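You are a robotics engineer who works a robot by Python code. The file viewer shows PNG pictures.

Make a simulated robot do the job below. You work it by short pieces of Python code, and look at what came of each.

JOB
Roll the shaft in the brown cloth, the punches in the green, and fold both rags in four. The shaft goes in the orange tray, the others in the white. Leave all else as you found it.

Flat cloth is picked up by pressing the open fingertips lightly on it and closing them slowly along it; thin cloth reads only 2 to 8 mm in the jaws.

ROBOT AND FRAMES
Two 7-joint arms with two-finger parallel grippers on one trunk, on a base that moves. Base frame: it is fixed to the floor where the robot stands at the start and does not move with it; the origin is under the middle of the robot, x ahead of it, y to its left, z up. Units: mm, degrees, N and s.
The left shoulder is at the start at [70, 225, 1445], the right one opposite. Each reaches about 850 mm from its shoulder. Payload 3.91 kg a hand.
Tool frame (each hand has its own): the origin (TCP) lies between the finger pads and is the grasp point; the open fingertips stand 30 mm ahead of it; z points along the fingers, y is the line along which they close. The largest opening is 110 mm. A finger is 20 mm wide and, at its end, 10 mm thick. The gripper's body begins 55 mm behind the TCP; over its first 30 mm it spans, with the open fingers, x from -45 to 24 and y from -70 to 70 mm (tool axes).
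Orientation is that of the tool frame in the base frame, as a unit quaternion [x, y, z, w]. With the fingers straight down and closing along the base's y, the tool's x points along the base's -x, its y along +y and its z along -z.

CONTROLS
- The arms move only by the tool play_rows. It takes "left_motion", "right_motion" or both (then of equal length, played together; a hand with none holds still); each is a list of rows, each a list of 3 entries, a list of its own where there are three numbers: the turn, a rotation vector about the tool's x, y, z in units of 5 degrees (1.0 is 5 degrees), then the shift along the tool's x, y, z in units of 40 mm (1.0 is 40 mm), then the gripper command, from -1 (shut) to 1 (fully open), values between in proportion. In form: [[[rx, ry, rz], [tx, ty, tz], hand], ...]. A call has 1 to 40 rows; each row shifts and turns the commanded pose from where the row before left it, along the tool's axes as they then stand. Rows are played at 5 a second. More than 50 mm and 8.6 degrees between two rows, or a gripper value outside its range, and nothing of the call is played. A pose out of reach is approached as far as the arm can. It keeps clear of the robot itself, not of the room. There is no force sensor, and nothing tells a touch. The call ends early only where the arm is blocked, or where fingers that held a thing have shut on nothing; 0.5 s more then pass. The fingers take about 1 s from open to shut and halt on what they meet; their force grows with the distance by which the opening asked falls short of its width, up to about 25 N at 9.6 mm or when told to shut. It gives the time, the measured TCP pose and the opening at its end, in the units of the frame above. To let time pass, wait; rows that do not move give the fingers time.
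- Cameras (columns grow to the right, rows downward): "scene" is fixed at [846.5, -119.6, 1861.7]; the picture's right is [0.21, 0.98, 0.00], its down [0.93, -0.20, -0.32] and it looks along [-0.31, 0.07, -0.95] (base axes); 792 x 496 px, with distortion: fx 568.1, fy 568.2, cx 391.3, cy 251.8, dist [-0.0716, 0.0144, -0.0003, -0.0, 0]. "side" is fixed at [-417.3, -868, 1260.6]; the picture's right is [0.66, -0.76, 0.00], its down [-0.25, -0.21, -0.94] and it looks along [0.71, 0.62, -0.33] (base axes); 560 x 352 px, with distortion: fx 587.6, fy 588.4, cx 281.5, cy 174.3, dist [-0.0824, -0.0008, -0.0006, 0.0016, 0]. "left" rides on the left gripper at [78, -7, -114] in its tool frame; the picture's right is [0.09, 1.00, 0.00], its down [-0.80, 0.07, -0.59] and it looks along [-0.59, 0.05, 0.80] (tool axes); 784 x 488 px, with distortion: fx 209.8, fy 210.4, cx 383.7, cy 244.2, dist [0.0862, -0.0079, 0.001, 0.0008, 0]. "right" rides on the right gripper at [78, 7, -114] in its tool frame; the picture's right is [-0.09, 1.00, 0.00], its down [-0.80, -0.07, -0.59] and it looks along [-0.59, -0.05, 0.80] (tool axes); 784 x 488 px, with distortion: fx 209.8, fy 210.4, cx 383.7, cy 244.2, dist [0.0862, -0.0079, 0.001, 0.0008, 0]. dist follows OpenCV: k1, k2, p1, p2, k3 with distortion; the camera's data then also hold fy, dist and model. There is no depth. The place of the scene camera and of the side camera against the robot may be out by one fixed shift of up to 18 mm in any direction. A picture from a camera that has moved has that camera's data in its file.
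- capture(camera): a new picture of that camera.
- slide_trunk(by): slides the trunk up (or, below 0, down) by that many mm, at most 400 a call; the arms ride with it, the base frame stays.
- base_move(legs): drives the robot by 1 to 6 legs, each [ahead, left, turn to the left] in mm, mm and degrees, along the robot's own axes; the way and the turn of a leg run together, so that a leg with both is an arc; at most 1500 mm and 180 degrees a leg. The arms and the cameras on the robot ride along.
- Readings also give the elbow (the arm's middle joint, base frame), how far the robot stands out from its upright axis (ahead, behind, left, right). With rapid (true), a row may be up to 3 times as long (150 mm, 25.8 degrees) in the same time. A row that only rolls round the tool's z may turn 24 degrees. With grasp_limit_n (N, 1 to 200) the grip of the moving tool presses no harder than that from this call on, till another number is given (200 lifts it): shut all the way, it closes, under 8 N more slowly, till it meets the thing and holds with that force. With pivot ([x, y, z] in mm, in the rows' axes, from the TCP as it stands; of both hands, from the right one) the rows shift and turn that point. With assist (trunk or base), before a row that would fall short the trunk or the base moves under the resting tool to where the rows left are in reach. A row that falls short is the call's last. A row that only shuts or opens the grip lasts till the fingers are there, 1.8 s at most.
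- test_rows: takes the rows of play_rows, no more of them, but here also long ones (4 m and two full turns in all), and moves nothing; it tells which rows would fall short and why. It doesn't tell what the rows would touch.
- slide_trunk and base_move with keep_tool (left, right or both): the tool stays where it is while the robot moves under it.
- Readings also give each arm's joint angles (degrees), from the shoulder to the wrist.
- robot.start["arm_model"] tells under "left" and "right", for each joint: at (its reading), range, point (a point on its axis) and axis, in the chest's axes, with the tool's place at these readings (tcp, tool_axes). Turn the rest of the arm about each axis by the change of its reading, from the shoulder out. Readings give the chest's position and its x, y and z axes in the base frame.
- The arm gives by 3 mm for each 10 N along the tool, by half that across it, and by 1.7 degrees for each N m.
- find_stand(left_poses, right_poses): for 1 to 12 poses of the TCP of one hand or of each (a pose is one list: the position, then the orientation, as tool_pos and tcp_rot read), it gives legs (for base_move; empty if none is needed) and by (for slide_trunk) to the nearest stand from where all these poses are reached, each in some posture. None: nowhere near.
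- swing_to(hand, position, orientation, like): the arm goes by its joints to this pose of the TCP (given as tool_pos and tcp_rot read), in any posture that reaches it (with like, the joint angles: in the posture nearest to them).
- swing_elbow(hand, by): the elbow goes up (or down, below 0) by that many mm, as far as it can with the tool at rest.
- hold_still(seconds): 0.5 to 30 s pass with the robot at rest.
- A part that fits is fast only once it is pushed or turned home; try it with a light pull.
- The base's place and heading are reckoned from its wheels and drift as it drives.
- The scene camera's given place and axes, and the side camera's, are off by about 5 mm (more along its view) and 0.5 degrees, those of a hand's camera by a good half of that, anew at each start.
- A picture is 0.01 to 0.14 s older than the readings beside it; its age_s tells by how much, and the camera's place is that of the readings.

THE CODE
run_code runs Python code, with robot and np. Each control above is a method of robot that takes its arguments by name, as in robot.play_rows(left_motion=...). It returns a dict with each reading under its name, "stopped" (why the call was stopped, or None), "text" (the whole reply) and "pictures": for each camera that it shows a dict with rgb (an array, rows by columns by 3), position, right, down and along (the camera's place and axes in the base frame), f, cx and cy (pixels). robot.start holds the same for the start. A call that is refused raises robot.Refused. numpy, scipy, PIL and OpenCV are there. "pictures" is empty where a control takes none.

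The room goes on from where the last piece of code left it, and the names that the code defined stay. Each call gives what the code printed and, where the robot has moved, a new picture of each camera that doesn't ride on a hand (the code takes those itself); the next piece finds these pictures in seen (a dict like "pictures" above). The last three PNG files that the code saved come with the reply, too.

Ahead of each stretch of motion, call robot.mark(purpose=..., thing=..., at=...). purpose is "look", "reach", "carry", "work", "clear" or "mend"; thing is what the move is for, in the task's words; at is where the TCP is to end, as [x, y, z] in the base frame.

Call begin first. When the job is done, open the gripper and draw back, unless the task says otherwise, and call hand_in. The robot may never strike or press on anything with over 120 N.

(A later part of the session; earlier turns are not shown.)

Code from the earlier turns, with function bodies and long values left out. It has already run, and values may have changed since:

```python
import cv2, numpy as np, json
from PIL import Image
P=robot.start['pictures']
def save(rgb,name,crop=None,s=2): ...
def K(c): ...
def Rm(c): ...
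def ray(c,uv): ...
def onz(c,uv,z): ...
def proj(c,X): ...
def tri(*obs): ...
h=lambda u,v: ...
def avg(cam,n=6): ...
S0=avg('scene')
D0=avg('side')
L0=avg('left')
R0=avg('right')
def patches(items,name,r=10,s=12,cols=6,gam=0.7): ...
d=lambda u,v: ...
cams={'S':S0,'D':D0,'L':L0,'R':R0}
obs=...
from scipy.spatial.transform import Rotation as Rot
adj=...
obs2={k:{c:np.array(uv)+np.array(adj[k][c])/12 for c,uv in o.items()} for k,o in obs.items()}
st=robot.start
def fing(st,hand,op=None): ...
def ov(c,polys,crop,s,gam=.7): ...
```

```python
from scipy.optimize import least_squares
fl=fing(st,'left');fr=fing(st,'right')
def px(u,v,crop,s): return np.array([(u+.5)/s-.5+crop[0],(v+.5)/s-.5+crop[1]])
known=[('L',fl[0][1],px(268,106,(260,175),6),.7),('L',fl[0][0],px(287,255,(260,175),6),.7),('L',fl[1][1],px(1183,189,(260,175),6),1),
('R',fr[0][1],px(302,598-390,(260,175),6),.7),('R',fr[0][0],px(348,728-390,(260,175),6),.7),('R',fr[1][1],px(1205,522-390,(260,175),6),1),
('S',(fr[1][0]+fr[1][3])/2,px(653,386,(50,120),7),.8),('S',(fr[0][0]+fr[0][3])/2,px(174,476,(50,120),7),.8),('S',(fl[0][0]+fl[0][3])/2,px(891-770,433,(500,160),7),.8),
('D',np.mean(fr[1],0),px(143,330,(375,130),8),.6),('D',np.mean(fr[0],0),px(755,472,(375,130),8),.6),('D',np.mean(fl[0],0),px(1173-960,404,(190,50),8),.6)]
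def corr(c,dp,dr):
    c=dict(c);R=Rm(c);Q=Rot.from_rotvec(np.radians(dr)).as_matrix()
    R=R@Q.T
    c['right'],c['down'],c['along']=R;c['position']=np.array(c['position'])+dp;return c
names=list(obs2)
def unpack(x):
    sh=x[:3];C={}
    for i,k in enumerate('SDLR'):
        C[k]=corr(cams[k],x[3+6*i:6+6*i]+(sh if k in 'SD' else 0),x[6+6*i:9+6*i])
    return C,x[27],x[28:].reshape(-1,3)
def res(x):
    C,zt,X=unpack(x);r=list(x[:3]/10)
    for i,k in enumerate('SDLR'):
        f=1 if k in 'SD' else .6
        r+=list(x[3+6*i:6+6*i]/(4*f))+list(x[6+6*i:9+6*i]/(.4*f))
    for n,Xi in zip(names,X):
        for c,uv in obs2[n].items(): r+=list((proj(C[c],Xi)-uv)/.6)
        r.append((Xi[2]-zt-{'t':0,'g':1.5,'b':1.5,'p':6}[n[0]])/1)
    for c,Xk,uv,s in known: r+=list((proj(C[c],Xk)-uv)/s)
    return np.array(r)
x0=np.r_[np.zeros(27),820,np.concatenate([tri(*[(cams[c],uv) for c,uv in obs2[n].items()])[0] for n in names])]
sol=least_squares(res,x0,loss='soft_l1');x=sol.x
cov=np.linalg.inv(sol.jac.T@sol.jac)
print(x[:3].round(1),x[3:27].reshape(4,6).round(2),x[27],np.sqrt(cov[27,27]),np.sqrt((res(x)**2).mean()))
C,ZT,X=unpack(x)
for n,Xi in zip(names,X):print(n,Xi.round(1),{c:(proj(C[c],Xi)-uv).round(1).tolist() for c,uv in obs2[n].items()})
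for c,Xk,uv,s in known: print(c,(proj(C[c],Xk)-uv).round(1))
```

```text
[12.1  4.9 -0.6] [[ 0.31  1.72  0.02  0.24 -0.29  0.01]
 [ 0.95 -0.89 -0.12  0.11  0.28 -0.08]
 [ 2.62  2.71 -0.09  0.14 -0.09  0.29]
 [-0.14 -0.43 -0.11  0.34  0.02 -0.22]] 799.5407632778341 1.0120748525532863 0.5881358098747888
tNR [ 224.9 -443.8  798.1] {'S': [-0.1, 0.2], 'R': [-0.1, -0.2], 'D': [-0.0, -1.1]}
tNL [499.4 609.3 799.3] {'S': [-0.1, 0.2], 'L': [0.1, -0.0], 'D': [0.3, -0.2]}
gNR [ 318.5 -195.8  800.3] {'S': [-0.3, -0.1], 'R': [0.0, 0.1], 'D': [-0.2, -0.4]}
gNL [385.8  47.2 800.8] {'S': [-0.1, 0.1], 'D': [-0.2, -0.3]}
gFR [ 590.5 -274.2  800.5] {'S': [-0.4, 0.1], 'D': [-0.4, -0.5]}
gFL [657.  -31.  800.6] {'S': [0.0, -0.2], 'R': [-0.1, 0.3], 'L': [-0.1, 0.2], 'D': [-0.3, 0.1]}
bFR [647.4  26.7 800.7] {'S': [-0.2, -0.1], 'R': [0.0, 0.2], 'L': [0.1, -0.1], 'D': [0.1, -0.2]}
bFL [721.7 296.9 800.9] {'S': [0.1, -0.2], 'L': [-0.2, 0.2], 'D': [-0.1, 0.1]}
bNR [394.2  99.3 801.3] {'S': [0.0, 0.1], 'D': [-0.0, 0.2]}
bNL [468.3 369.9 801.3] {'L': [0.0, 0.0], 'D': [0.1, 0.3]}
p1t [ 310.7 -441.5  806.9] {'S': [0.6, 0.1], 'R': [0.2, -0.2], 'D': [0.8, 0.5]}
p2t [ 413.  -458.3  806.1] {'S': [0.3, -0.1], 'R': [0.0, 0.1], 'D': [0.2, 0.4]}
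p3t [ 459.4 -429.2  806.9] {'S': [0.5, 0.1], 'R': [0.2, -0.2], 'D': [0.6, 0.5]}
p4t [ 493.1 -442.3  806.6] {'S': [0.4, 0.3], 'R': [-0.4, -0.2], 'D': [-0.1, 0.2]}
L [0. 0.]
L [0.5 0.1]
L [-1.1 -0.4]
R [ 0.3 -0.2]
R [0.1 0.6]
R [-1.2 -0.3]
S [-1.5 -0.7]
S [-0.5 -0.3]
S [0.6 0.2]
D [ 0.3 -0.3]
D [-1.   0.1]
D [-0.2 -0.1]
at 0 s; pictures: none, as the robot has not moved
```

```python
CAL=x.copy()
# hand corrections in the tool/camera frame
HC={}
for i,k in ((2,'left'),(3,'right')):
    c0=cams['SDLR'[i]];R=Rm(c0)
    HC[k]=(R@CAL[3+6*i:6+6*i],R@CAL[6+6*i:9+6*i])
def fix(c,name):
    if name=='scene': return corr(c,CAL[:3]+CAL[3:6],CAL[6:9])
    if name=='side': return corr(c,CAL[:3]+CAL[9:12],CAL[12:15])
    R=Rm(c);return corr(c,R.T@HC[name][0],R.T@HC[name][1])
def cap(name,n=4): return fix(avg(name,n),name)
ZT=799.5
def top(c,xr,yr,s=1.2,z=ZT,grid=50,gam=.7,pts=(),polys=()):
    # picture: up = +x (away from the robot), left = +y
    xs=xr[1]-np.arange(int((xr[1]-xr[0])*s))/s; ys=yr[1]-np.arange(int((yr[1]-yr[0])*s))/s
    Xg,Yg=np.meshgrid(xs,ys,indexing='ij')
    Y=(np.stack([Xg,Yg,np.full_like(Xg,z)],-1)-c['position'])@Rm(c).T
    a=Y[...,0]/Y[...,2];b=Y[...,1]/Y[...,2];r2=a*a+b*b;k1,k2,p1,p2,k3=c['dist']
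    f=1+k1*r2+k2*r2*r2
    u=(a*f+2*p1*a*b+p2*(r2+2*a*a))*c['f']+c['cx'];v=(b*f+p1*(r2+2*b*b)+2*p2*a*b)*c['fy']+c['cy']
    bad=(Y[...,2]<=0)|(r2>6);u[bad]=-9
    im=cv2.remap(c['rgb'],u.astype(np.float32),v.astype(np.float32),cv2.INTER_CUBIC)
    im=(255*(im/255.)**gam).astype(np.uint8).copy()
    if grid:
        o=im.copy()
        gx=range(int(np.ceil(xr[0]/grid))*grid,int(xr[1])+1,grid);gy=range(int(np.ceil(yr[0]/grid))*grid,int(yr[1])+1,grid)
        for g in gx: cv2.line(o,(0,int(round((xr[1]-g)*s))),(im.shape[1],int(round((xr[1]-g)*s))),(255,255,255),1)
        for g in gy: cv2.line(o,(int(round((yr[1]-g)*s)),0),(int(round((yr[1]-g)*s)),im.shape[0]),(255,255,255),1)
        im=cv2.addWeighted(im,.8,o,.2,0)
        for g in gx: cv2.putText(im,str(g),(0,int((xr[1]-g)*s)-2),0,.42,(0,255,255),1)
        for g in gy: cv2.putText(im,str(g),(int((yr[1]-g)*s)+2,12),0,.42,(0,255,255),1)
    for p in pts: cv2.drawMarker(im,(int(round((yr[1]-p[1])*s)),int(round((xr[1]-p[0])*s))),(255,0,255),cv2.MARKER_CROSS,10,1)
    for pl in polys: cv2.polylines(im,[np.array([[(yr[1]-p[1])*s,(xr[1]-p[0])*s] for p in pl]).round().astype(np.int32)],True,(255,0,255),1)
    return im
def put(im,name='a.png'): Image.fromarray(im).save(name)
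S=fix(S0,'scene');D=fix(D0,'side')
put(top(S,(180,1200),(-720,680),1.1))
print(onz(D,d(705,60),ZT))
print([onz(D,d(*p),ZT+35).round() for p in((885,175),(1075,135),(1470,385))])
```

```text
[1164.03977111  424.08754147  799.5       ]
[array([827., -32., 834.]), array([1027.,  -84.,  834.]), array([ 687., -533.,  834.])]
at 0 s; pictures: a.png
```

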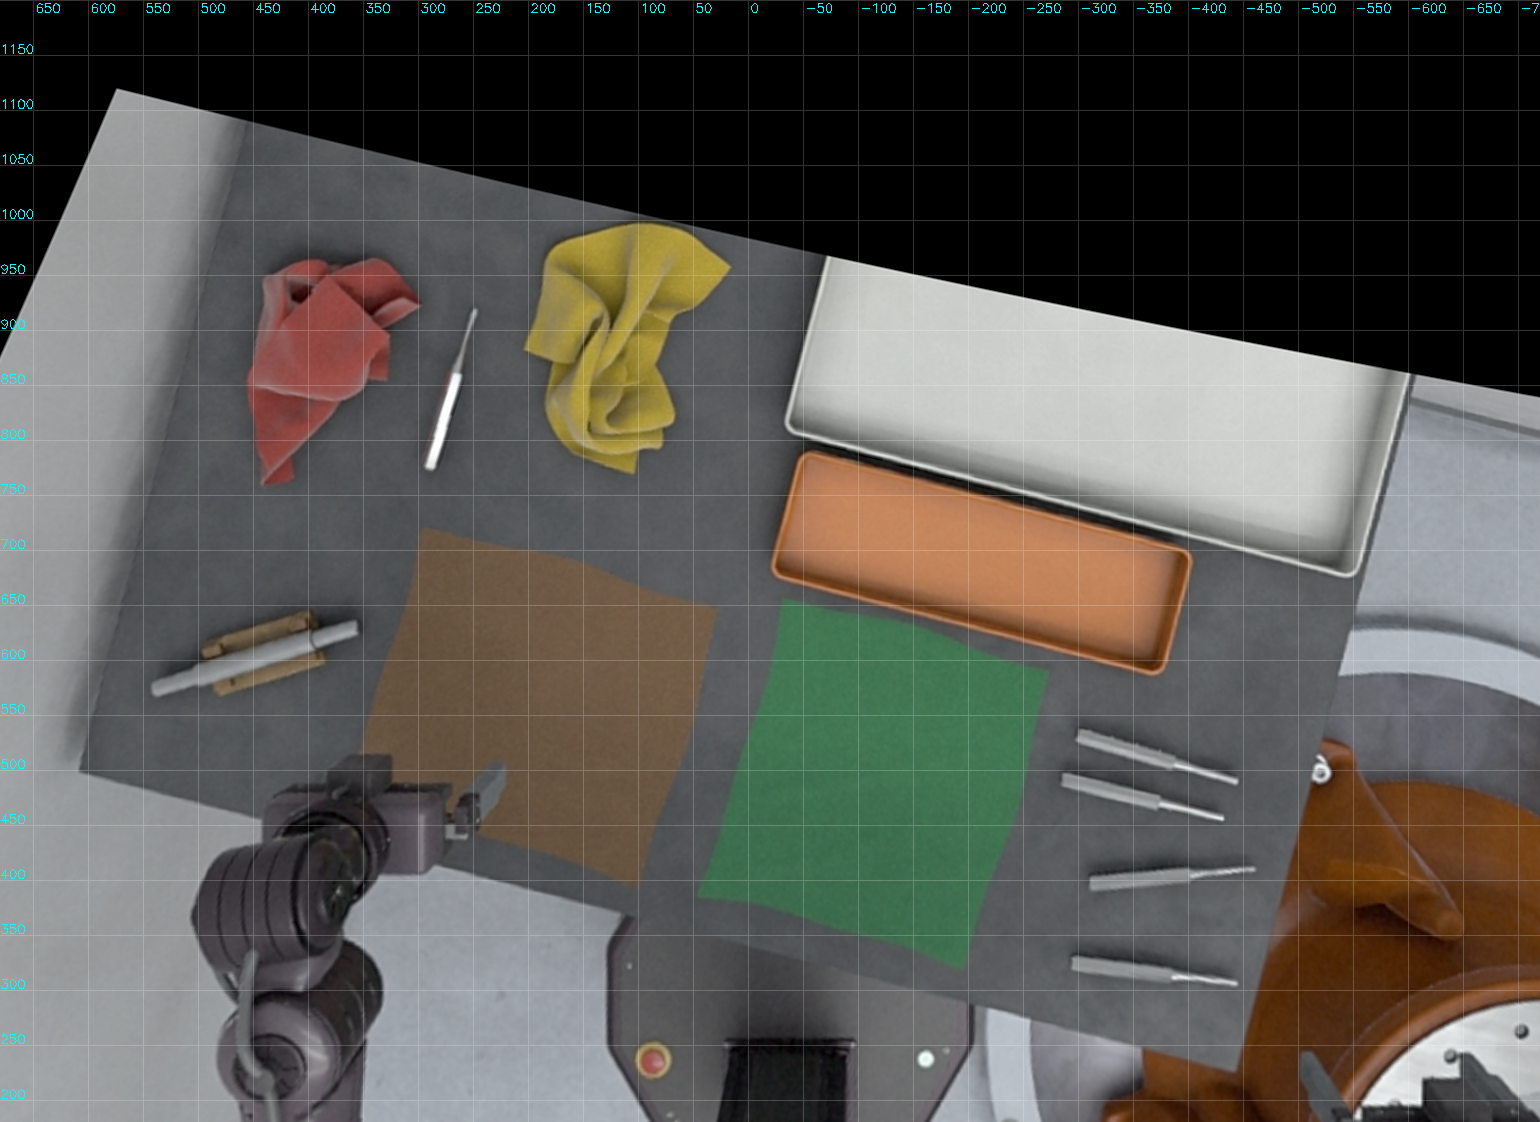

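```python
L=fix(L0,'left');R_=fix(R0,'right')
TH=np.arctan2(-(499.4-224.9),609.3+443.8); print(np.degrees(TH))
# table frame (u away, v left, w above the top) <-> told base frame
FR={'o':np.array([224.9,-443.8,ZT]),'R':Rot.from_euler('z',TH).as_matrix()}
FR0={k:v.copy() for k,v in FR.items()}
def T2B(p,F=None): F=F or FR; return np.array(p,float)@F['R'].T+F['o']
def B2T(p,F=None): F=F or FR; return (np.array(p,float)-F['o'])@F['R']
def toT(c,F):
    c=dict(c);c['position']=B2T(c['position'],F);c['right'],c['down'],c['along']=Rm(c)@F['R'];return c
def capT(name,n=4): return toT(cap(name,n),FR0 if name in('scene','side') else FR)
ST,DT,LT,RT=[toT(c,FR0) for c in (S,D,L,R_)]
put(top(ST,(-60,700),(-40,1130),1.33,z=0))
for n,Xi in zip(names,X): print(n,B2T(Xi).round(1))
put(np.vstack([cv2.resize(S['rgb'][210:280,585:690],None,fx=8,fy=8,interpolation=cv2.INTER_CUBIC),cv2.resize(L['rgb'][175:245,435:603],None,fx=5,fy=5,interpolation=cv2.INTER_CUBIC),cv2.resize(D['rgb'][120:150,135:205],None,fx=12,fy=12,interpolation=cv2.INTER_CUBIC)]),'b.png')
put(cv2.resize((255*(D['rgb']/255.)**.6).astype(np.uint8),None,fx=2.5,fy=2.5,interpolation=cv2.INTER_CUBIC),'c.png')
```

```text
-14.609577982642445
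tNR [ 0.   0.  -1.4]
tNL [-0.0000e+00  1.0883e+03 -2.0000e-01]
gNR [ 28.  263.6   0.8]
gNL [ 31.8 515.7   1.3]
gFR [311.  256.3   1. ]
gFL [314.  508.4   1.1]
bFR [290.1 561.9   1.2]
bFL [293.8 842.1   1.4]
bNR [ 26.8 568.3   1.8]
bNL [ 30.3 848.8   1.8]
p1t [82.5 23.9  7.4]
p2t [185.7  33.4   6.6]
p3t [223.2  73.3   7.4]
p4t [259.1  69.1   7.1]
at 0 s; pictures: a.png, b.png, c.png
```

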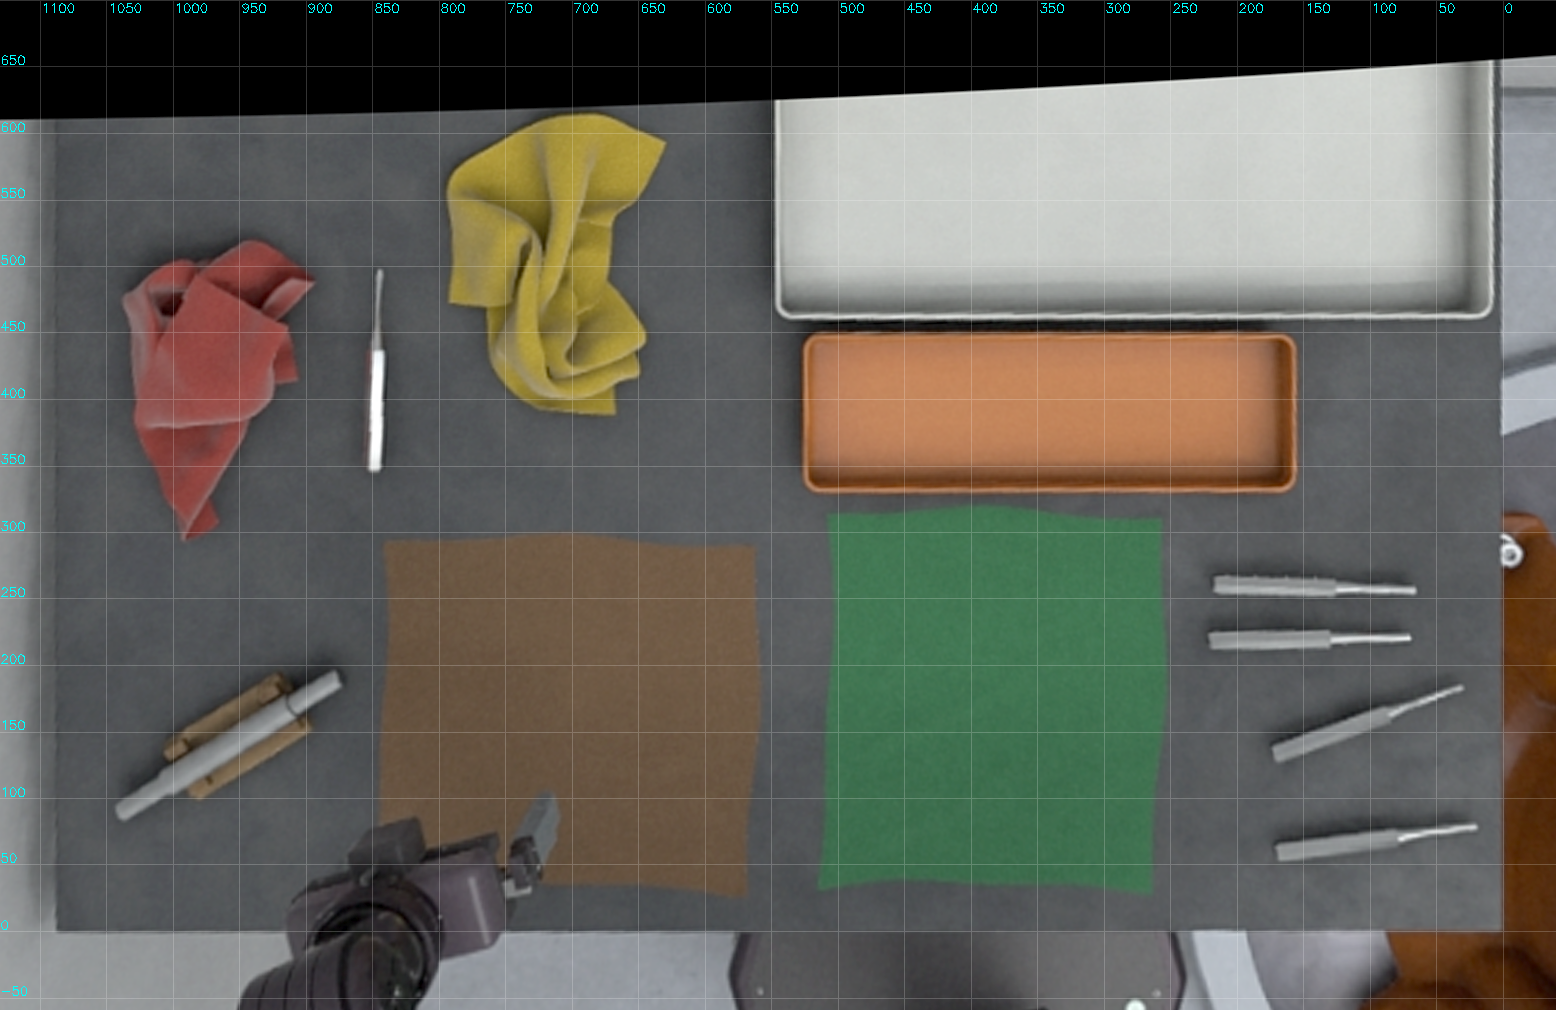

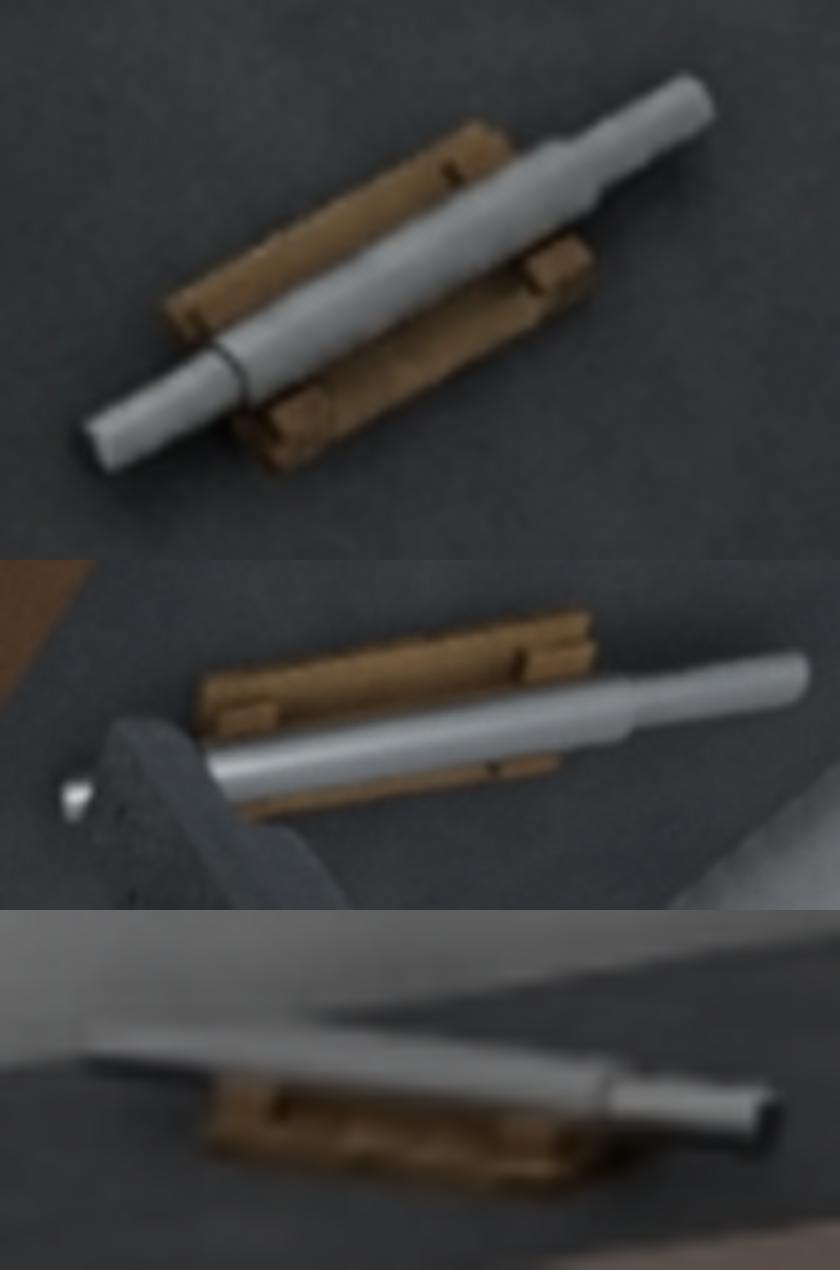

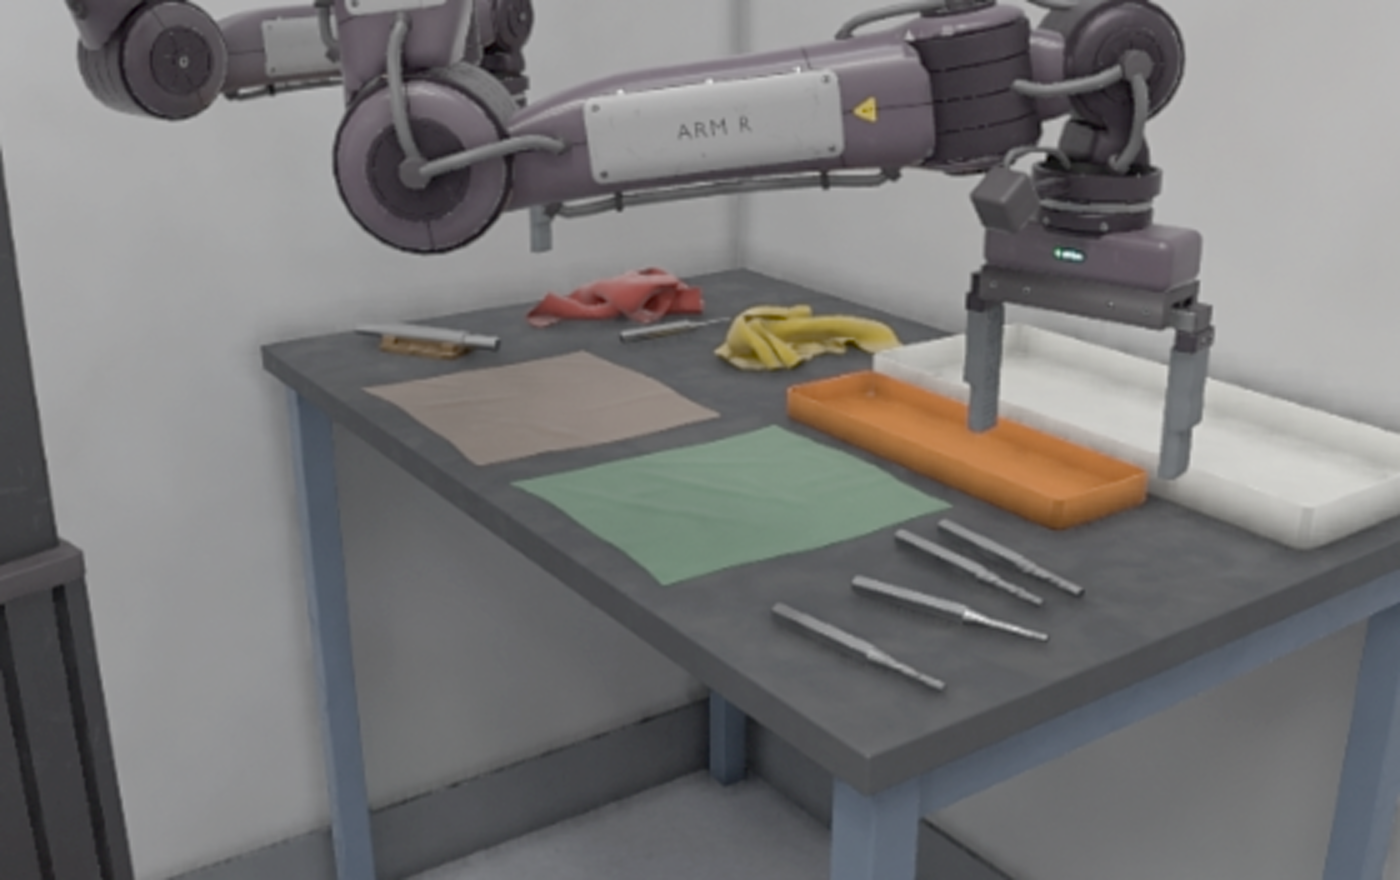

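```python
e1=tri((ST,px(100,448,(585,210),8)),(LT,px(68,802-560,(435,175),5)),(DT,px(768,1115-910,(135,120),12)))
e2=tri((ST,px(702,95,(585,210),8)),(LT,px(803,676-560,(435,175),5)),(DT,px(85,1043-910,(135,120),12)))
print(e1,e2,np.linalg.norm(e1[0]-e2[0]))
print('steps',onz(ST,px(235,370,(585,210),8),e1[0][2]),onz(ST,px(582,166,(585,210),8),e1[0][2]))
# diameter
def width(c,a,b,z): return np.linalg.norm(onz(c,a,z)-onz(c,b,z))
print('dia',width(ST,px(385,243,(585,210),8),px(420,305,(585,210),8),27),width(LT,px(470,702-560,(435,175),5),px(478,767-560,(435,175),5),27))
# column
r=ray(D,px(80,548,(0,0),2.5))[0];o=D['position']
for y in(-80,-60,0,60,80): print(y,o+r*(y-o[1])/r[1])
AM=robot.start['arm_model']
def fk(hand,q):
    m=AM[hand];Rr=np.eye(3);t=np.zeros(3);pts=[]
    for i in range(7):
        a=np.array(m['axis'][i]);a=a/np.linalg.norm(a);p=np.array(m['point'][i]);pts.append(Rr@p+t)
        Q=Rot.from_rotvec(a*np.radians(q[i]-m['at'][i])).as_matrix()
        t=t+Rr@(p-Q@p);Rr=Rr@Q
    return Rr@np.array(m['tcp'])+t,Rr@np.array(m['tool_axes']).T,np.array(pts)
for hnd in AM:
    pts=np.array(AM[hnd]['point']);print(np.linalg.norm(np.diff(pts,axis=0),axis=1).round(),np.linalg.norm(pts[3]-pts[1]),np.linalg.norm(pts[5]-pts[3]),np.linalg.norm(AM[hnd]['tcp']-pts[5]))
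def ik(hand,p,Rt,q0=None):
    m=AM[hand];rg=np.array(m['range']);q0=np.array(q0 if q0 is not None else [20,10,0,80,0,-90,0.])
    def f(q):
        P_,Q,_=fk(hand,q)
        return np.r_[P_-p,Rot.from_matrix(Q.T@Rt).as_rotvec()*200,(q-q0)*np.array([.003,.02,.005,.003,.005,.003,.001])]
    s=least_squares(f,np.clip(q0,rg[:,0]+3,rg[:,1]-3),bounds=(rg[:,0]+2,rg[:,1]-2))
    return s.x,np.linalg.norm(s.fun[:6]),fk(hand,s.x)[2]
RD=np.diag([-1.,1,-1])
def ori(yaw=0,pitch=0,lean=0):
    # fingers down, turned by yaw about the vertical; pitch>0: tips point away (+u); lean>0: tips point left (+v)
    return (Rot.from_euler('y',-pitch,degrees=True)*Rot.from_euler('x',lean,degrees=True)*Rot.from_euler('z',yaw,degrees=True)).as_matrix()@RD
def chk(stand,zc,lst):
    for n,hd,p,Rt in lst:
        q,e,pts=ik(hd,np.array(p)-np.array([stand[0],stand[1],zc-ZT]),Rt)
        print(n,hd,'err %.0f'%e,q.round(),'elbow',(pts[3]+[stand[0],stand[1],zc-ZT]).round())
lst=[('shaft','left',(137,950,55),ori(-58)),('lay','left',(85,705,40),ori(-90)),('cNL','left',(40,820,30),ori(0)),('cNR','right',(40,590,30),ori(0)),
('roll0','left',(60,705,40),ori(0,60)),('roll1','left',(300,705,40),ori(0,60)),('pickroll','right',(290,705,32),ori(90)),('orange','right',(390,343,35),ori(90)),
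('p1','right',(62,110,30),ori(90)),('p5','left',(400,847,30),ori(0)),('gNL','left',(40,490,30),ori(0)),('gNR','right',(40,290,30),ori(0)),('white','right',(510,200,40),ori(90,20)),
('yel','right',(470,790,30),ori(0,30)),('yel2','right',(590,635,30),ori(0,40)),('red','left',(490,980,60),ori(0,20))]
chk((-210,560),1290,lst)
```

```text
(array([198. , 868.4,  20.8]), [1.1, 0.3, 1.4]) (array([  97. , 1032. ,   18.9]), [1.0, 1.7, 1.1]) 192.27472532810964
steps [175.62248035 904.13353482  20.8       ] [118.06676523 996.83614127  20.8       ]
dia 17.328412647364633 22.987260475586538
-80 [-58.69498892 -80.         921.65222472]
-60 [-49.87903702 -60.         913.02471391]
0 [-2.34311813e+01  1.13686838e-13  8.87142181e+02]
60 [  3.01667442  60.         861.25964906]
80 [ 11.83262633  80.         852.63213825]
[ 70.  90. 211. 286.  75.  55.] 300.62874114096275 359.400792987439 190.003815751158
[ 70.  90. 211. 286.  75.  55.] 300.703525087419 360.2785172612988 190.00273682239424
shaft left err 0 [ -11.    4.   18.  110.   33. -103. -108.] elbow [-182.  813.  194.]
lay left err 0 [-26.   9. -17. 122.  -0. -96. -70.] elbow [-255.  825.  214.]
cNL left err 0 [-37.   2.  -2. 127.  35. -90. -32.] elbow [-308.  795.  239.]
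cNR right err 0 [ -9.   9. -50. 110. -10. -97.  61.] elbow [-179.  306.  194.]
roll0 left err 0 [-58.   8. -23. 120.  24.   1.  -4.] elbow [-387.  822.  316.]
roll1 left err 0 [-13.   8. -23.  99.  22. -25.   5.] elbow [-195.  822.  197.]
pickroll right err 8 [ 42. -21. -36.  36. -46. -76.  -5.] elbow [ 54. 454. 298.]
orange right err 0 [ 32.   1.   1.  57. -14. -90. -77.] elbow [ 32. 332. 248.]
p1 right err 0 [ -14.    1.   30.  108.   51. -100. -170.] elbow [-200.  322.  196.]
p5 left err 0 [ 35.   5.   6.  52.  -8. -87.   1.] elbow [ 44. 812. 258.]
gNL left err 0 [ -4.   4. -56. 104.  -5. -98.  62.] elbow [-154.  792.  190.]
gNR right err 0 [-36.   1.  -1. 126.  40. -91. -39.] elbow [-304.  330.  236.]
white right err 2 [  61.   11.   12.    7.   -0.  -49. -106.] elbow [122. 275. 367.]
yel right err 87 [ 53. -21. -67.  26. -14. -40.  79.] elbow [ 78. 461. 332.]
yel2 right err 82 [ 58. -20. -45.   7.  -0. -26.  48.] elbow [100. 450. 357.]
red left err 0 [ 52.  13.  19.  26.  -0. -60. -23.] elbow [ 97. 860. 327.]
at 0 s; pictures: none, as the robot has not moved
```

```python
from scipy.interpolate import PchipInterpolator, CubicHermiteSpline
STATE={}; CMD={}; GRIP={'left':110.,'right':110.}
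def upd(r,reset=False):
    for k,v in r.items():
        if k not in('pictures','text'): STATE[k]=v
    for hd in('left','right'):
        if reset or hd not in CMD: CMD[hd]=(np.array(STATE[hd+'_tool_pos'],float),Rot.from_quat(STATE[hd+'_tcp_rot']).as_matrix())
upd(robot.start,True)
def meas(hd): return B2T(STATE[hd+'_tool_pos']),FR['R'].T@Rot.from_quat(STATE[hd+'_tcp_rot']).as_matrix()
def cmd(hd): return B2T(CMD[hd][0]),FR['R'].T@CMD[hd][1]
def show():
    print('t',STATE['t'],'stopped',STATE['stopped'],'chest z',STATE['chest position'][2])
    for hd in('left','right'):
        p,R=meas(hd);pc,Rc=cmd(hd)
        print(hd,p.round(1),'-cmd',(p-pc).round(1),np.degrees(Rot.from_matrix(R@Rc.T).as_rotvec()).round(1),'open',STATE[hd+'_opening'],'q',np.round(STATE[hd+'_joint angles']).astype(int).tolist(),'elb',B2T(STATE[hd+'_elbow']).round())
def spline(t,Y):
    Y=np.array(Y,float);t=np.array(t,float)
    dY=PchipInterpolator(t,Y).derivative()(t)
    dY[0]*=.3;dY[-1]*=.0
    return CubicHermiteSpline(t,Y,dY)
def path(hd,wps,start=None):
    """wps: (n rows, p or None, R or None, opening or None), table frame -> list of (p,R,opening)"""
    p,R=(start[:2] if start else cmd(hd));g=start[2] if start else GRIP[hd]
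    t=[0];Ps=[p];Rs=[R];Gs=[g]
    for n,p1,R1,g1 in wps:
        t.append(t[-1]+n);Ps.append(Ps[-1] if p1 is None else np.array(p1,float));Rs.append(Rs[-1] if R1 is None else R1);Gs.append(Gs[-1] if g1 is None else g1)
    k=np.arange(1,t[-1]+1)
    pp=spline(t,Ps)(k)
    Rmid=Rot.from_matrix(Rs).mean().as_matrix()
    rv=spline(t,[Rot.from_matrix(r@Rmid.T).as_rotvec() for r in Rs])(k)
    gg=np.interp(k,t,Gs)
    return [(pp[i],Rot.from_rotvec(rv[i]).as_matrix()@Rmid,gg[i]) for i in range(len(k))]
def rows(hd,tr,start=None):
    p,R=start or cmd(hd);out=[]
    for p1,R1,g in tr:
        out.append([(np.degrees(Rot.from_matrix(R.T@R1).as_rotvec())/5).tolist(),(R.T@(p1-p)/40).tolist(),float(np.clip(g/55-1,-1,1))]);p,R=p1,R1
    return out
def pad(tr,n): return list(tr)+[tr[-1]]*(n-len(tr))
def prep(left,right):
    n=max(len(t) for t in(left,right) if t);kw={};tr={}
    for hd,t in(('left',left),('right',right)):
        if t:
            tr[hd]=pad(t,n);kw[hd+'_motion']=rows(hd,tr[hd])
    return n,kw,tr
def test(left=None,right=None):
    n,kw,tr=prep(left,right)
    for k,v in kw.items(): print(k,n,'max step %.1f mm %.1f deg'%(max(np.linalg.norm(r[1]) for r in v)*40,max(np.linalg.norm(r[0]) for r in v)*5))
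    print(robot.test_rows(**kw)['text'])
def play(left=None,right=None,quiet=False,**o):
    n,kw,tr=prep(left,right)
    r=robot.play_rows(**kw,**o);upd(r)
    for hd in tr:
        p,R,g=tr[hd][-1];CMD[hd]=(T2B(p),FR['R']@R);GRIP[hd]=g
    if r['stopped']:
        print('STOPPED',r['text']);upd(r,True)
    if not quiet: show()
    return r
def mark(purpose,thing,p): robot.mark(purpose=purpose,thing=thing,at=[float(a) for a in T2B(p).round(1)])
x0_,y0_,h0=STATE['robot x, y, heading']
goal=T2B([-180,560,0])[:2];dth=TH-np.radians(h0)
dv=Rot.from_euler('z',-h0,degrees=True).as_matrix()[:2,:2]@(goal-[x0_,y0_])
V=np.array([[np.sin(dth),-(1-np.cos(dth))],[1-np.cos(dth),np.sin(dth)]])/dth
leg=np.linalg.solve(V,dv);print(goal,leg,np.degrees(dth))
mark('reach','shaft',(147,950,200))
r=robot.base_move(legs=[[float(leg[0]),float(leg[1]),float(np.degrees(dth))]]);upd(r,True);print(r['text']);show()
L1=capT('left');R1=capT('right');S1=capT('scene');D1=capT('side')
save(L1['rgb'],'l.png');save(R1['rgb'],'r.png')
```

```text
[191.96936603 143.49513309] [175.00565868 166.79604065] -14.909577982642446
t: 2.4
left_tool_pos: [786.7, 229.8, 990.4]
left_tcp_rot: [0.126, 0.992, 0.001, -0.001]
left_opening: 109.9
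left_joint angles: [19.5, 0.7, -1.3, 75.8, 11.3, -95.3, -10.2]
left_elbow: [433.0, 313.0, 1169.0]
right_tool_pos: [390.4, -431.9, 1003.7]
right_tcp_rot: [0.127, 0.992, 0.0, -0.001]
right_opening: 109.9
right_joint angles: [1.4, -0.1, 48.8, 100.3, -5.7, -101.1, -43.2]
right_elbow: [221.0, -115.0, 1145.0]
trunk travel left (down, up): [-940.0, 0.0]
robot x, y, heading: [192.5, 138.1, -14.4]
stands out: [600.0, 260.0, 310.0, 570.0]
chest position: [198.1, 138.0, 1444.8]
chest axes: [[0.9681, -0.2505, -0.0039], [0.2505, 0.9681, 0.0004], [0.0037, -0.0014, 1.0]]
t 2.4 stopped None chest z 1444.8
left [373.7 793.5 190.9] -cmd [0. 0. 0.] [0. 0. 0.] open 109.9 q [20, 1, -1, 76, 11, -95, -10] elb [ 10. 785. 369.]
right [157.1  53.3 204.2] -cmd [0. 0. 0.] [0. 0. 0.] open 109.9 q [1, 0, 49, 100, -6, -101, -43] elb [-87. 317. 345.]
at 2 s; pictures: scene, side, l.png, r.png
```

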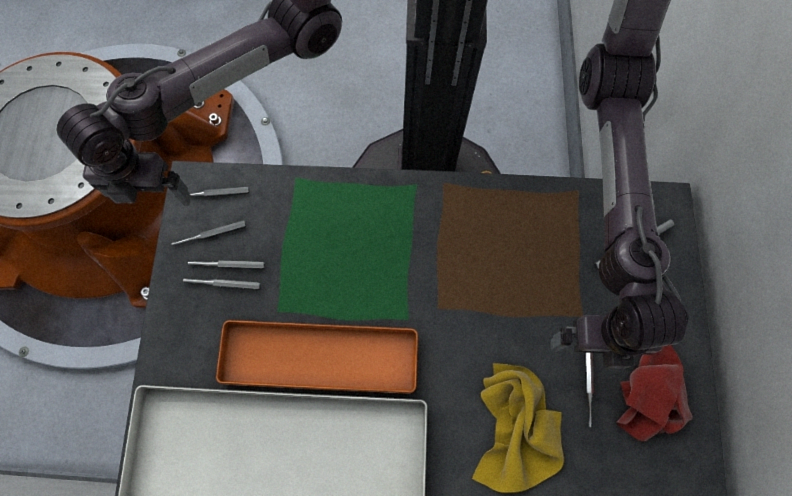

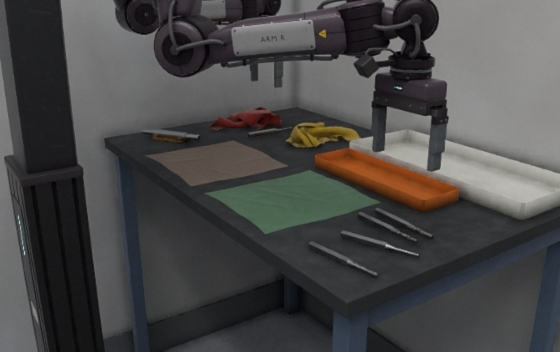

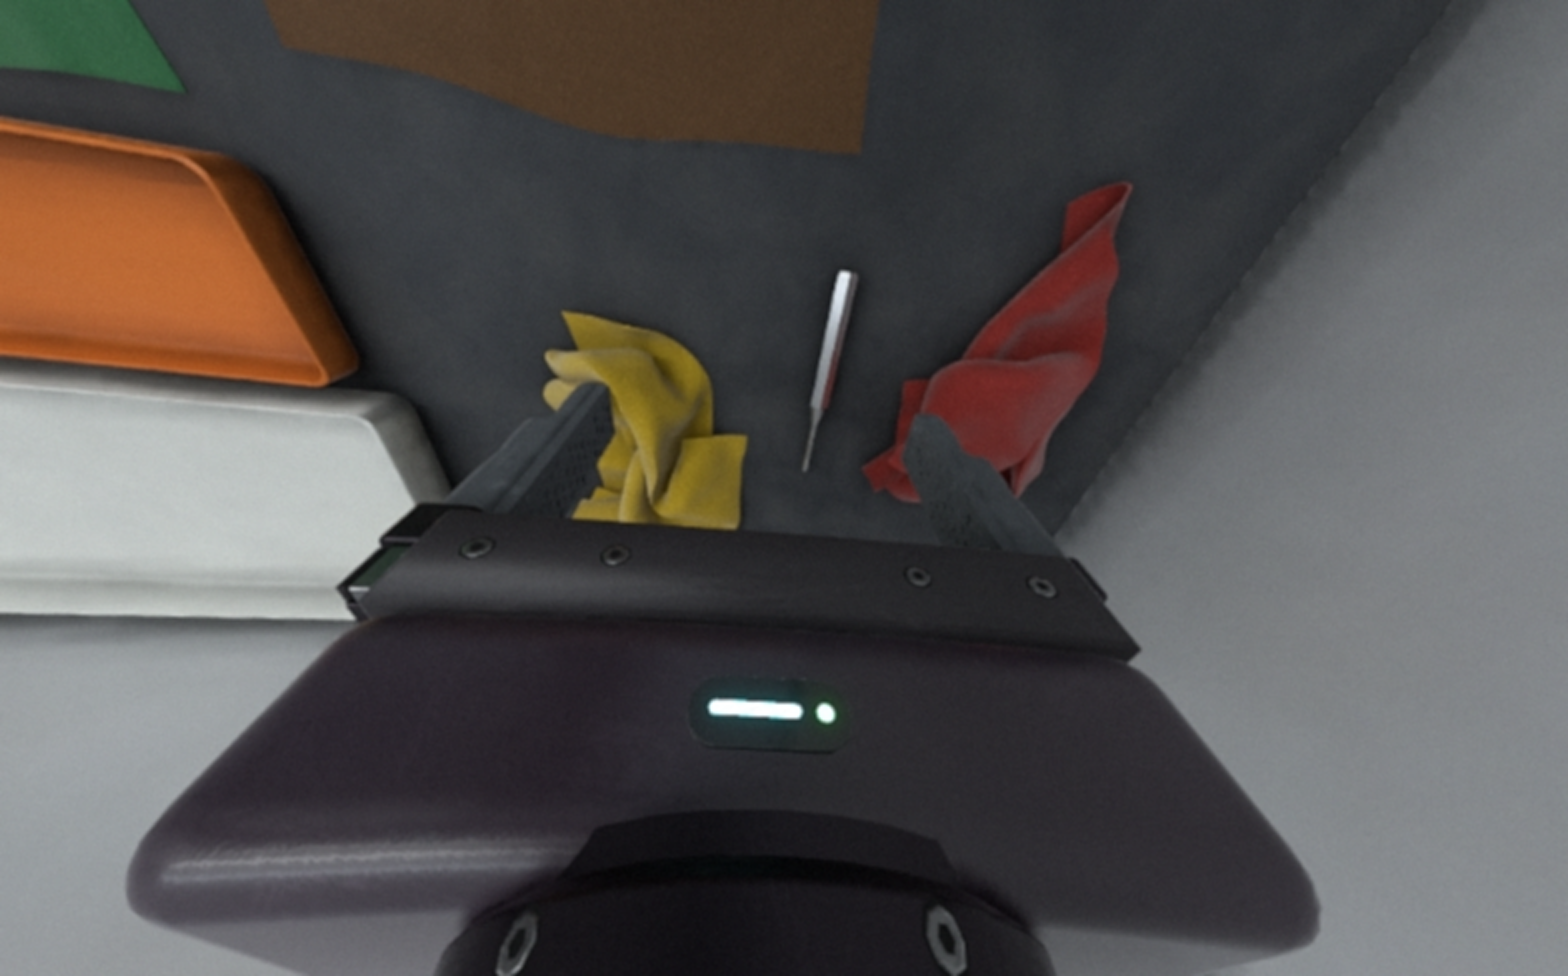

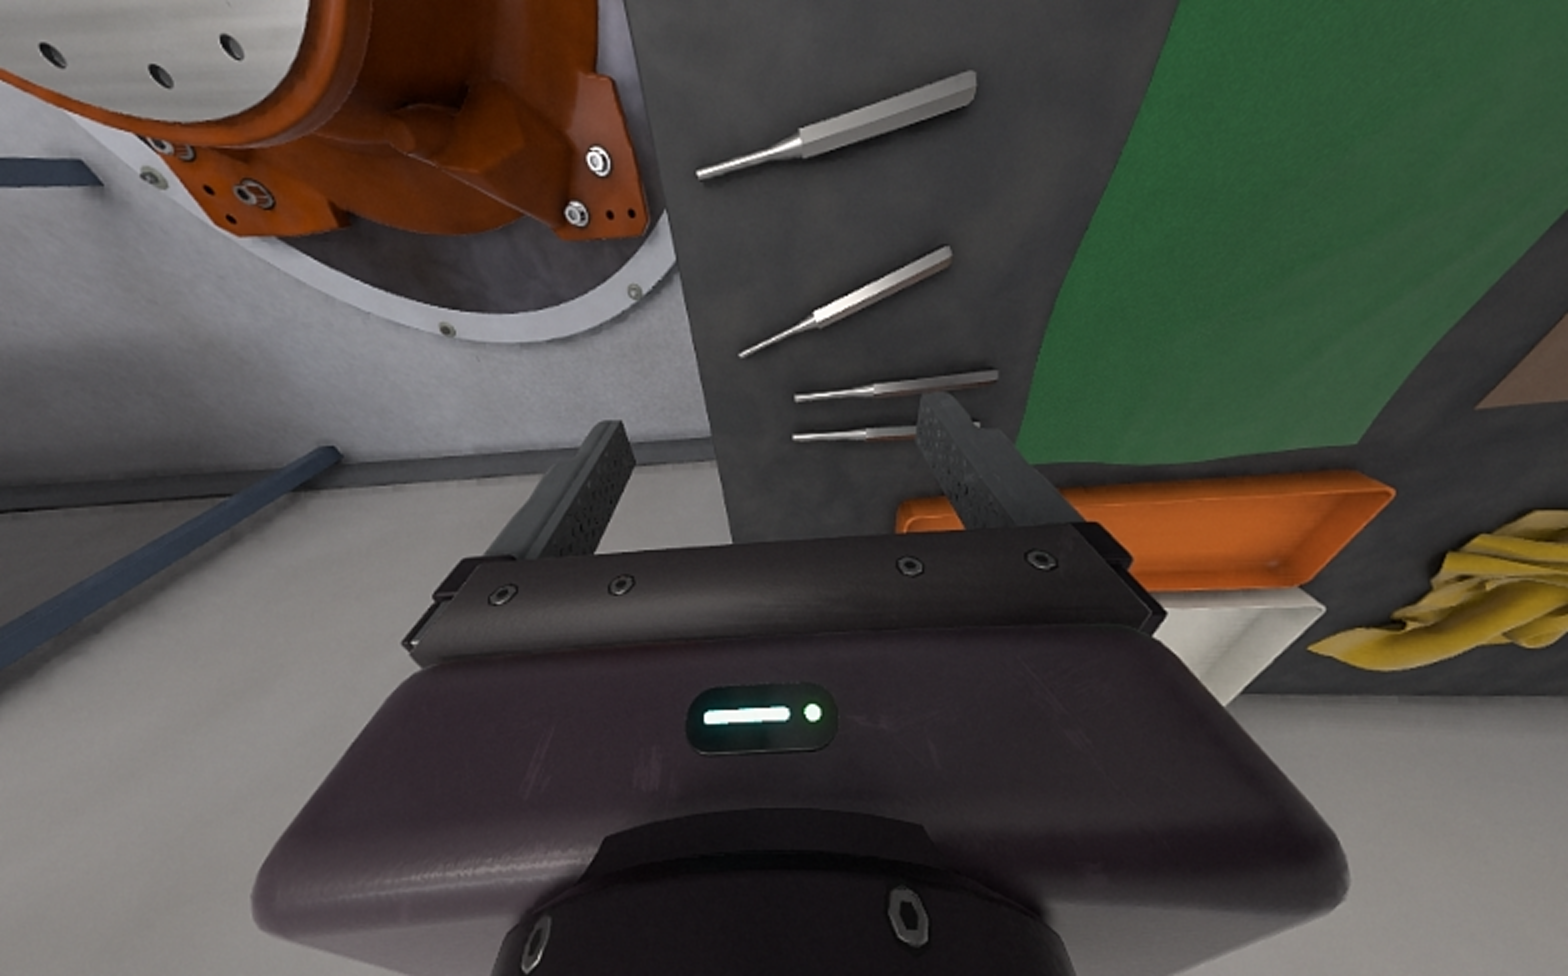

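```python
KP={n:B2T(Xi,FR0) for n,Xi in zip(names,X)}
o1=[('gFL',L1,h(189,94)),('bFR',L1,h(283,45)),('bFL',L1,h(861,153)),('gFL',R1,h(1359,442)),('bFR',R1,h(1473,409)),
('p1t',R1,h(698,176)),('p2t',R1,h(740,356)),('p3t',R1,h(794,399)),('p4t',R1,h(793,438))]
for n,c,uv in o1: print(n,(onz(c,uv,KP[n][2])-KP[n]).round(1))
def f(x):
    Q=Rot.from_euler('z',x[2],degrees=True).as_matrix();c0=np.array([-180,560,0])
    return np.concatenate([proj(c,Q@(KP[n]-c0)+c0+[x[0],x[1],x[3]])-uv for n,c,uv in o1]+[[x[3]/1.]])
s=least_squares(f,np.zeros(4));print(s.x,s.fun.round(1));DR=s.x
patches([(n,c,uv) for n,c,uv in o1],'a.png',r=8,s=12,cols=5)
put(np.hstack([ov(D1,[[B2T(q) for q in pl] for pl in fing(STATE,'right')],(360,120,460,190),8),ov(D1,[[B2T(q) for q in pl] for pl in fing(STATE,'left')],(230,40,310,110),8)]),'b.png')
```

```text
gFL [-3.5 -2.   0. ]
bFR [-4.  -2.5  0. ]
bFL [-4.3 -2.9  0. ]
gFL [-5.4 -2.7  0. ]
bFR [-3.6 -3.   0. ]
p1t [-2.3 -3.9  0. ]
p2t [-1.8 -3.   0. ]
p3t [-2.  -4.6  0. ]
p4t [-2.8 -3.1  0. ]
[-3.7514477  -4.1575097   0.17474199 -0.2082557 ] [-0.6 -0.3  0.1  0.4  0.2 -0.4 -1.   0.9  0.2 -0.2  0.6  0.2 -0.1 -0.3
  1.  -0.3  0.2  0.2 -0.2]
at 2 s; pictures: a.png, b.png
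```

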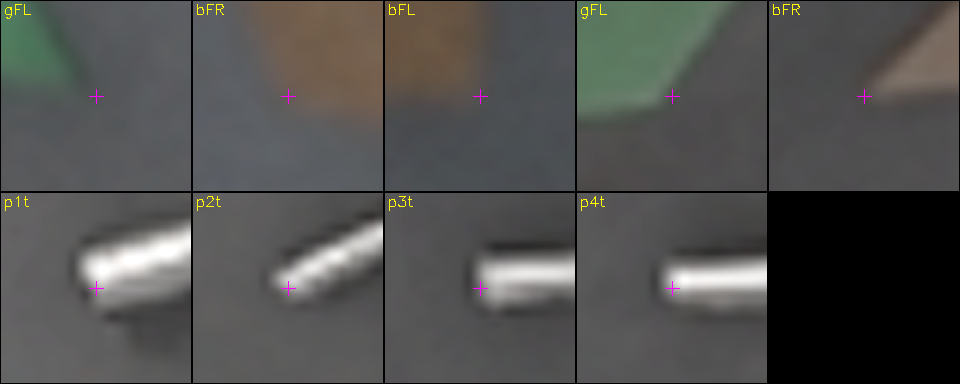

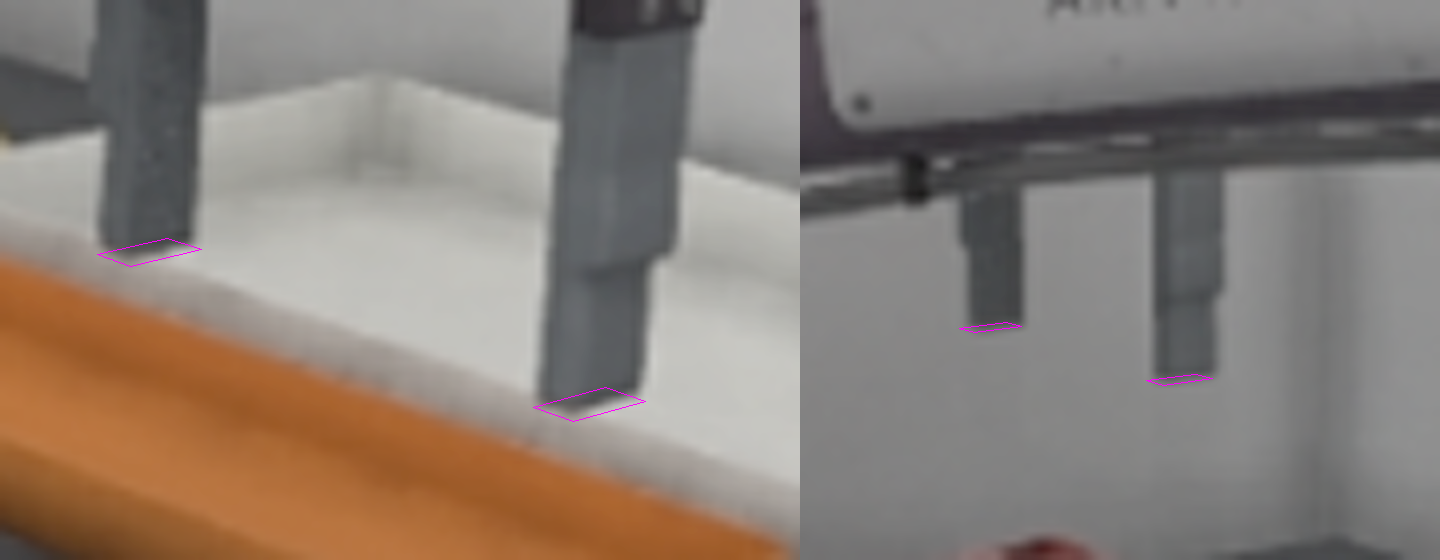

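```python
Q=Rot.from_euler('z',DR[2],degrees=True).as_matrix();c0=np.array([-180,560,0.])
FR={'o':T2B(c0-Q@c0+[DR[0],DR[1],0],FR0),'R':FR0['R']@Q}
L1=capT('left');R1=capT('right')
SH=np.array([147.5,950.2,20.5])
tl=path('left',[(10,(SH[0],SH[1],200),ori(-58.3),50)])
tr_=path('right',[(14,(70,480,245),ori(90),36)])
test(tl,tr_)
```

```text
left_motion 14 max step 39.5 mm 8.3 deg
right_motion 14 max step 44.3 mm 9.2 deg
every row is in reach
at 2 s; pictures: scene, side
```

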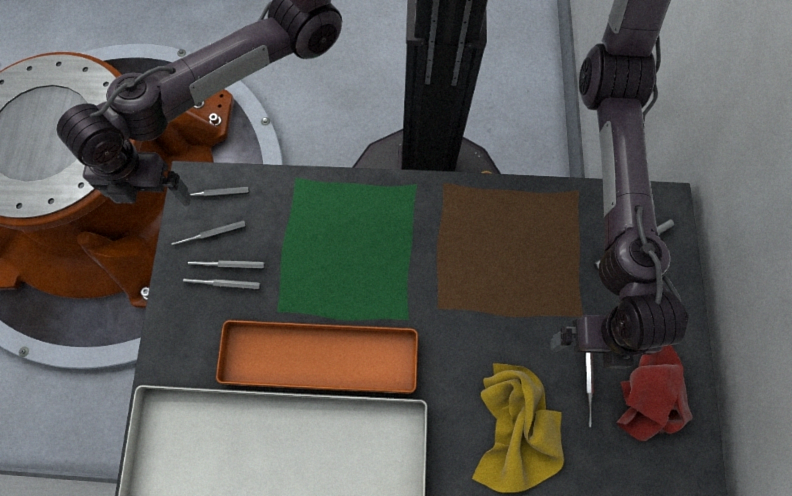

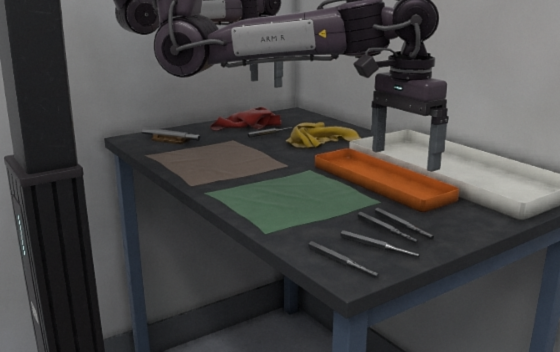

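```python
mark('reach','shaft',(SH[0],SH[1],90))
play(path('left',[(11,(SH[0],SH[1],200),ori(-58.3),50)]))
r=robot.slide_trunk(by=-110);upd(r,True);show()
L2=capT('left')
def fingT(hd):
    return [[B2T(q) for q in pl] for pl in fing(STATE,hd)]
a,b=e1[0].copy(),e2[0].copy()
put(ov(L2,[[a,b]]+fingT('left'),(200,0,600,300),3),'l.png')
put(top(L2,(40,260),(820,1090),4,z=21,grid=20),'a.png')
```

```text
t 5.3 stopped None chest z 1447.3
left [348.4 815.6 192. ] -cmd [ 200.9 -134.6   -8. ] [-0.6  0.1 50.8] open 94.1 q [17, 3, -7, 79, 46, -97, -48] elb [  3. 799. 367.]
right [158.9  56.1 204.4] -cmd [-0.4 -0.3  0.2] [ 0.1  0.  -0. ] open 109.9 q [1, 0, 49, 100, -6, -101, -43] elb [-85. 321. 348.]
t 7.2 stopped None chest z 1336.9
left [348.2 815.7  85.5] -cmd [0. 0. 0.] [0. 0. 0.] open 94.1 q [18, 4, -8, 79, 47, -98, -48] elb [  5. 802. 257.]
right [158.6  56.2  97.8] -cmd [0. 0. 0.] [0. 0. 0.] open 109.9 q [2, 0, 49, 100, -6, -101, -43] elb [-84. 321. 238.]
at 7 s; pictures: scene, side, l.png, a.png
```

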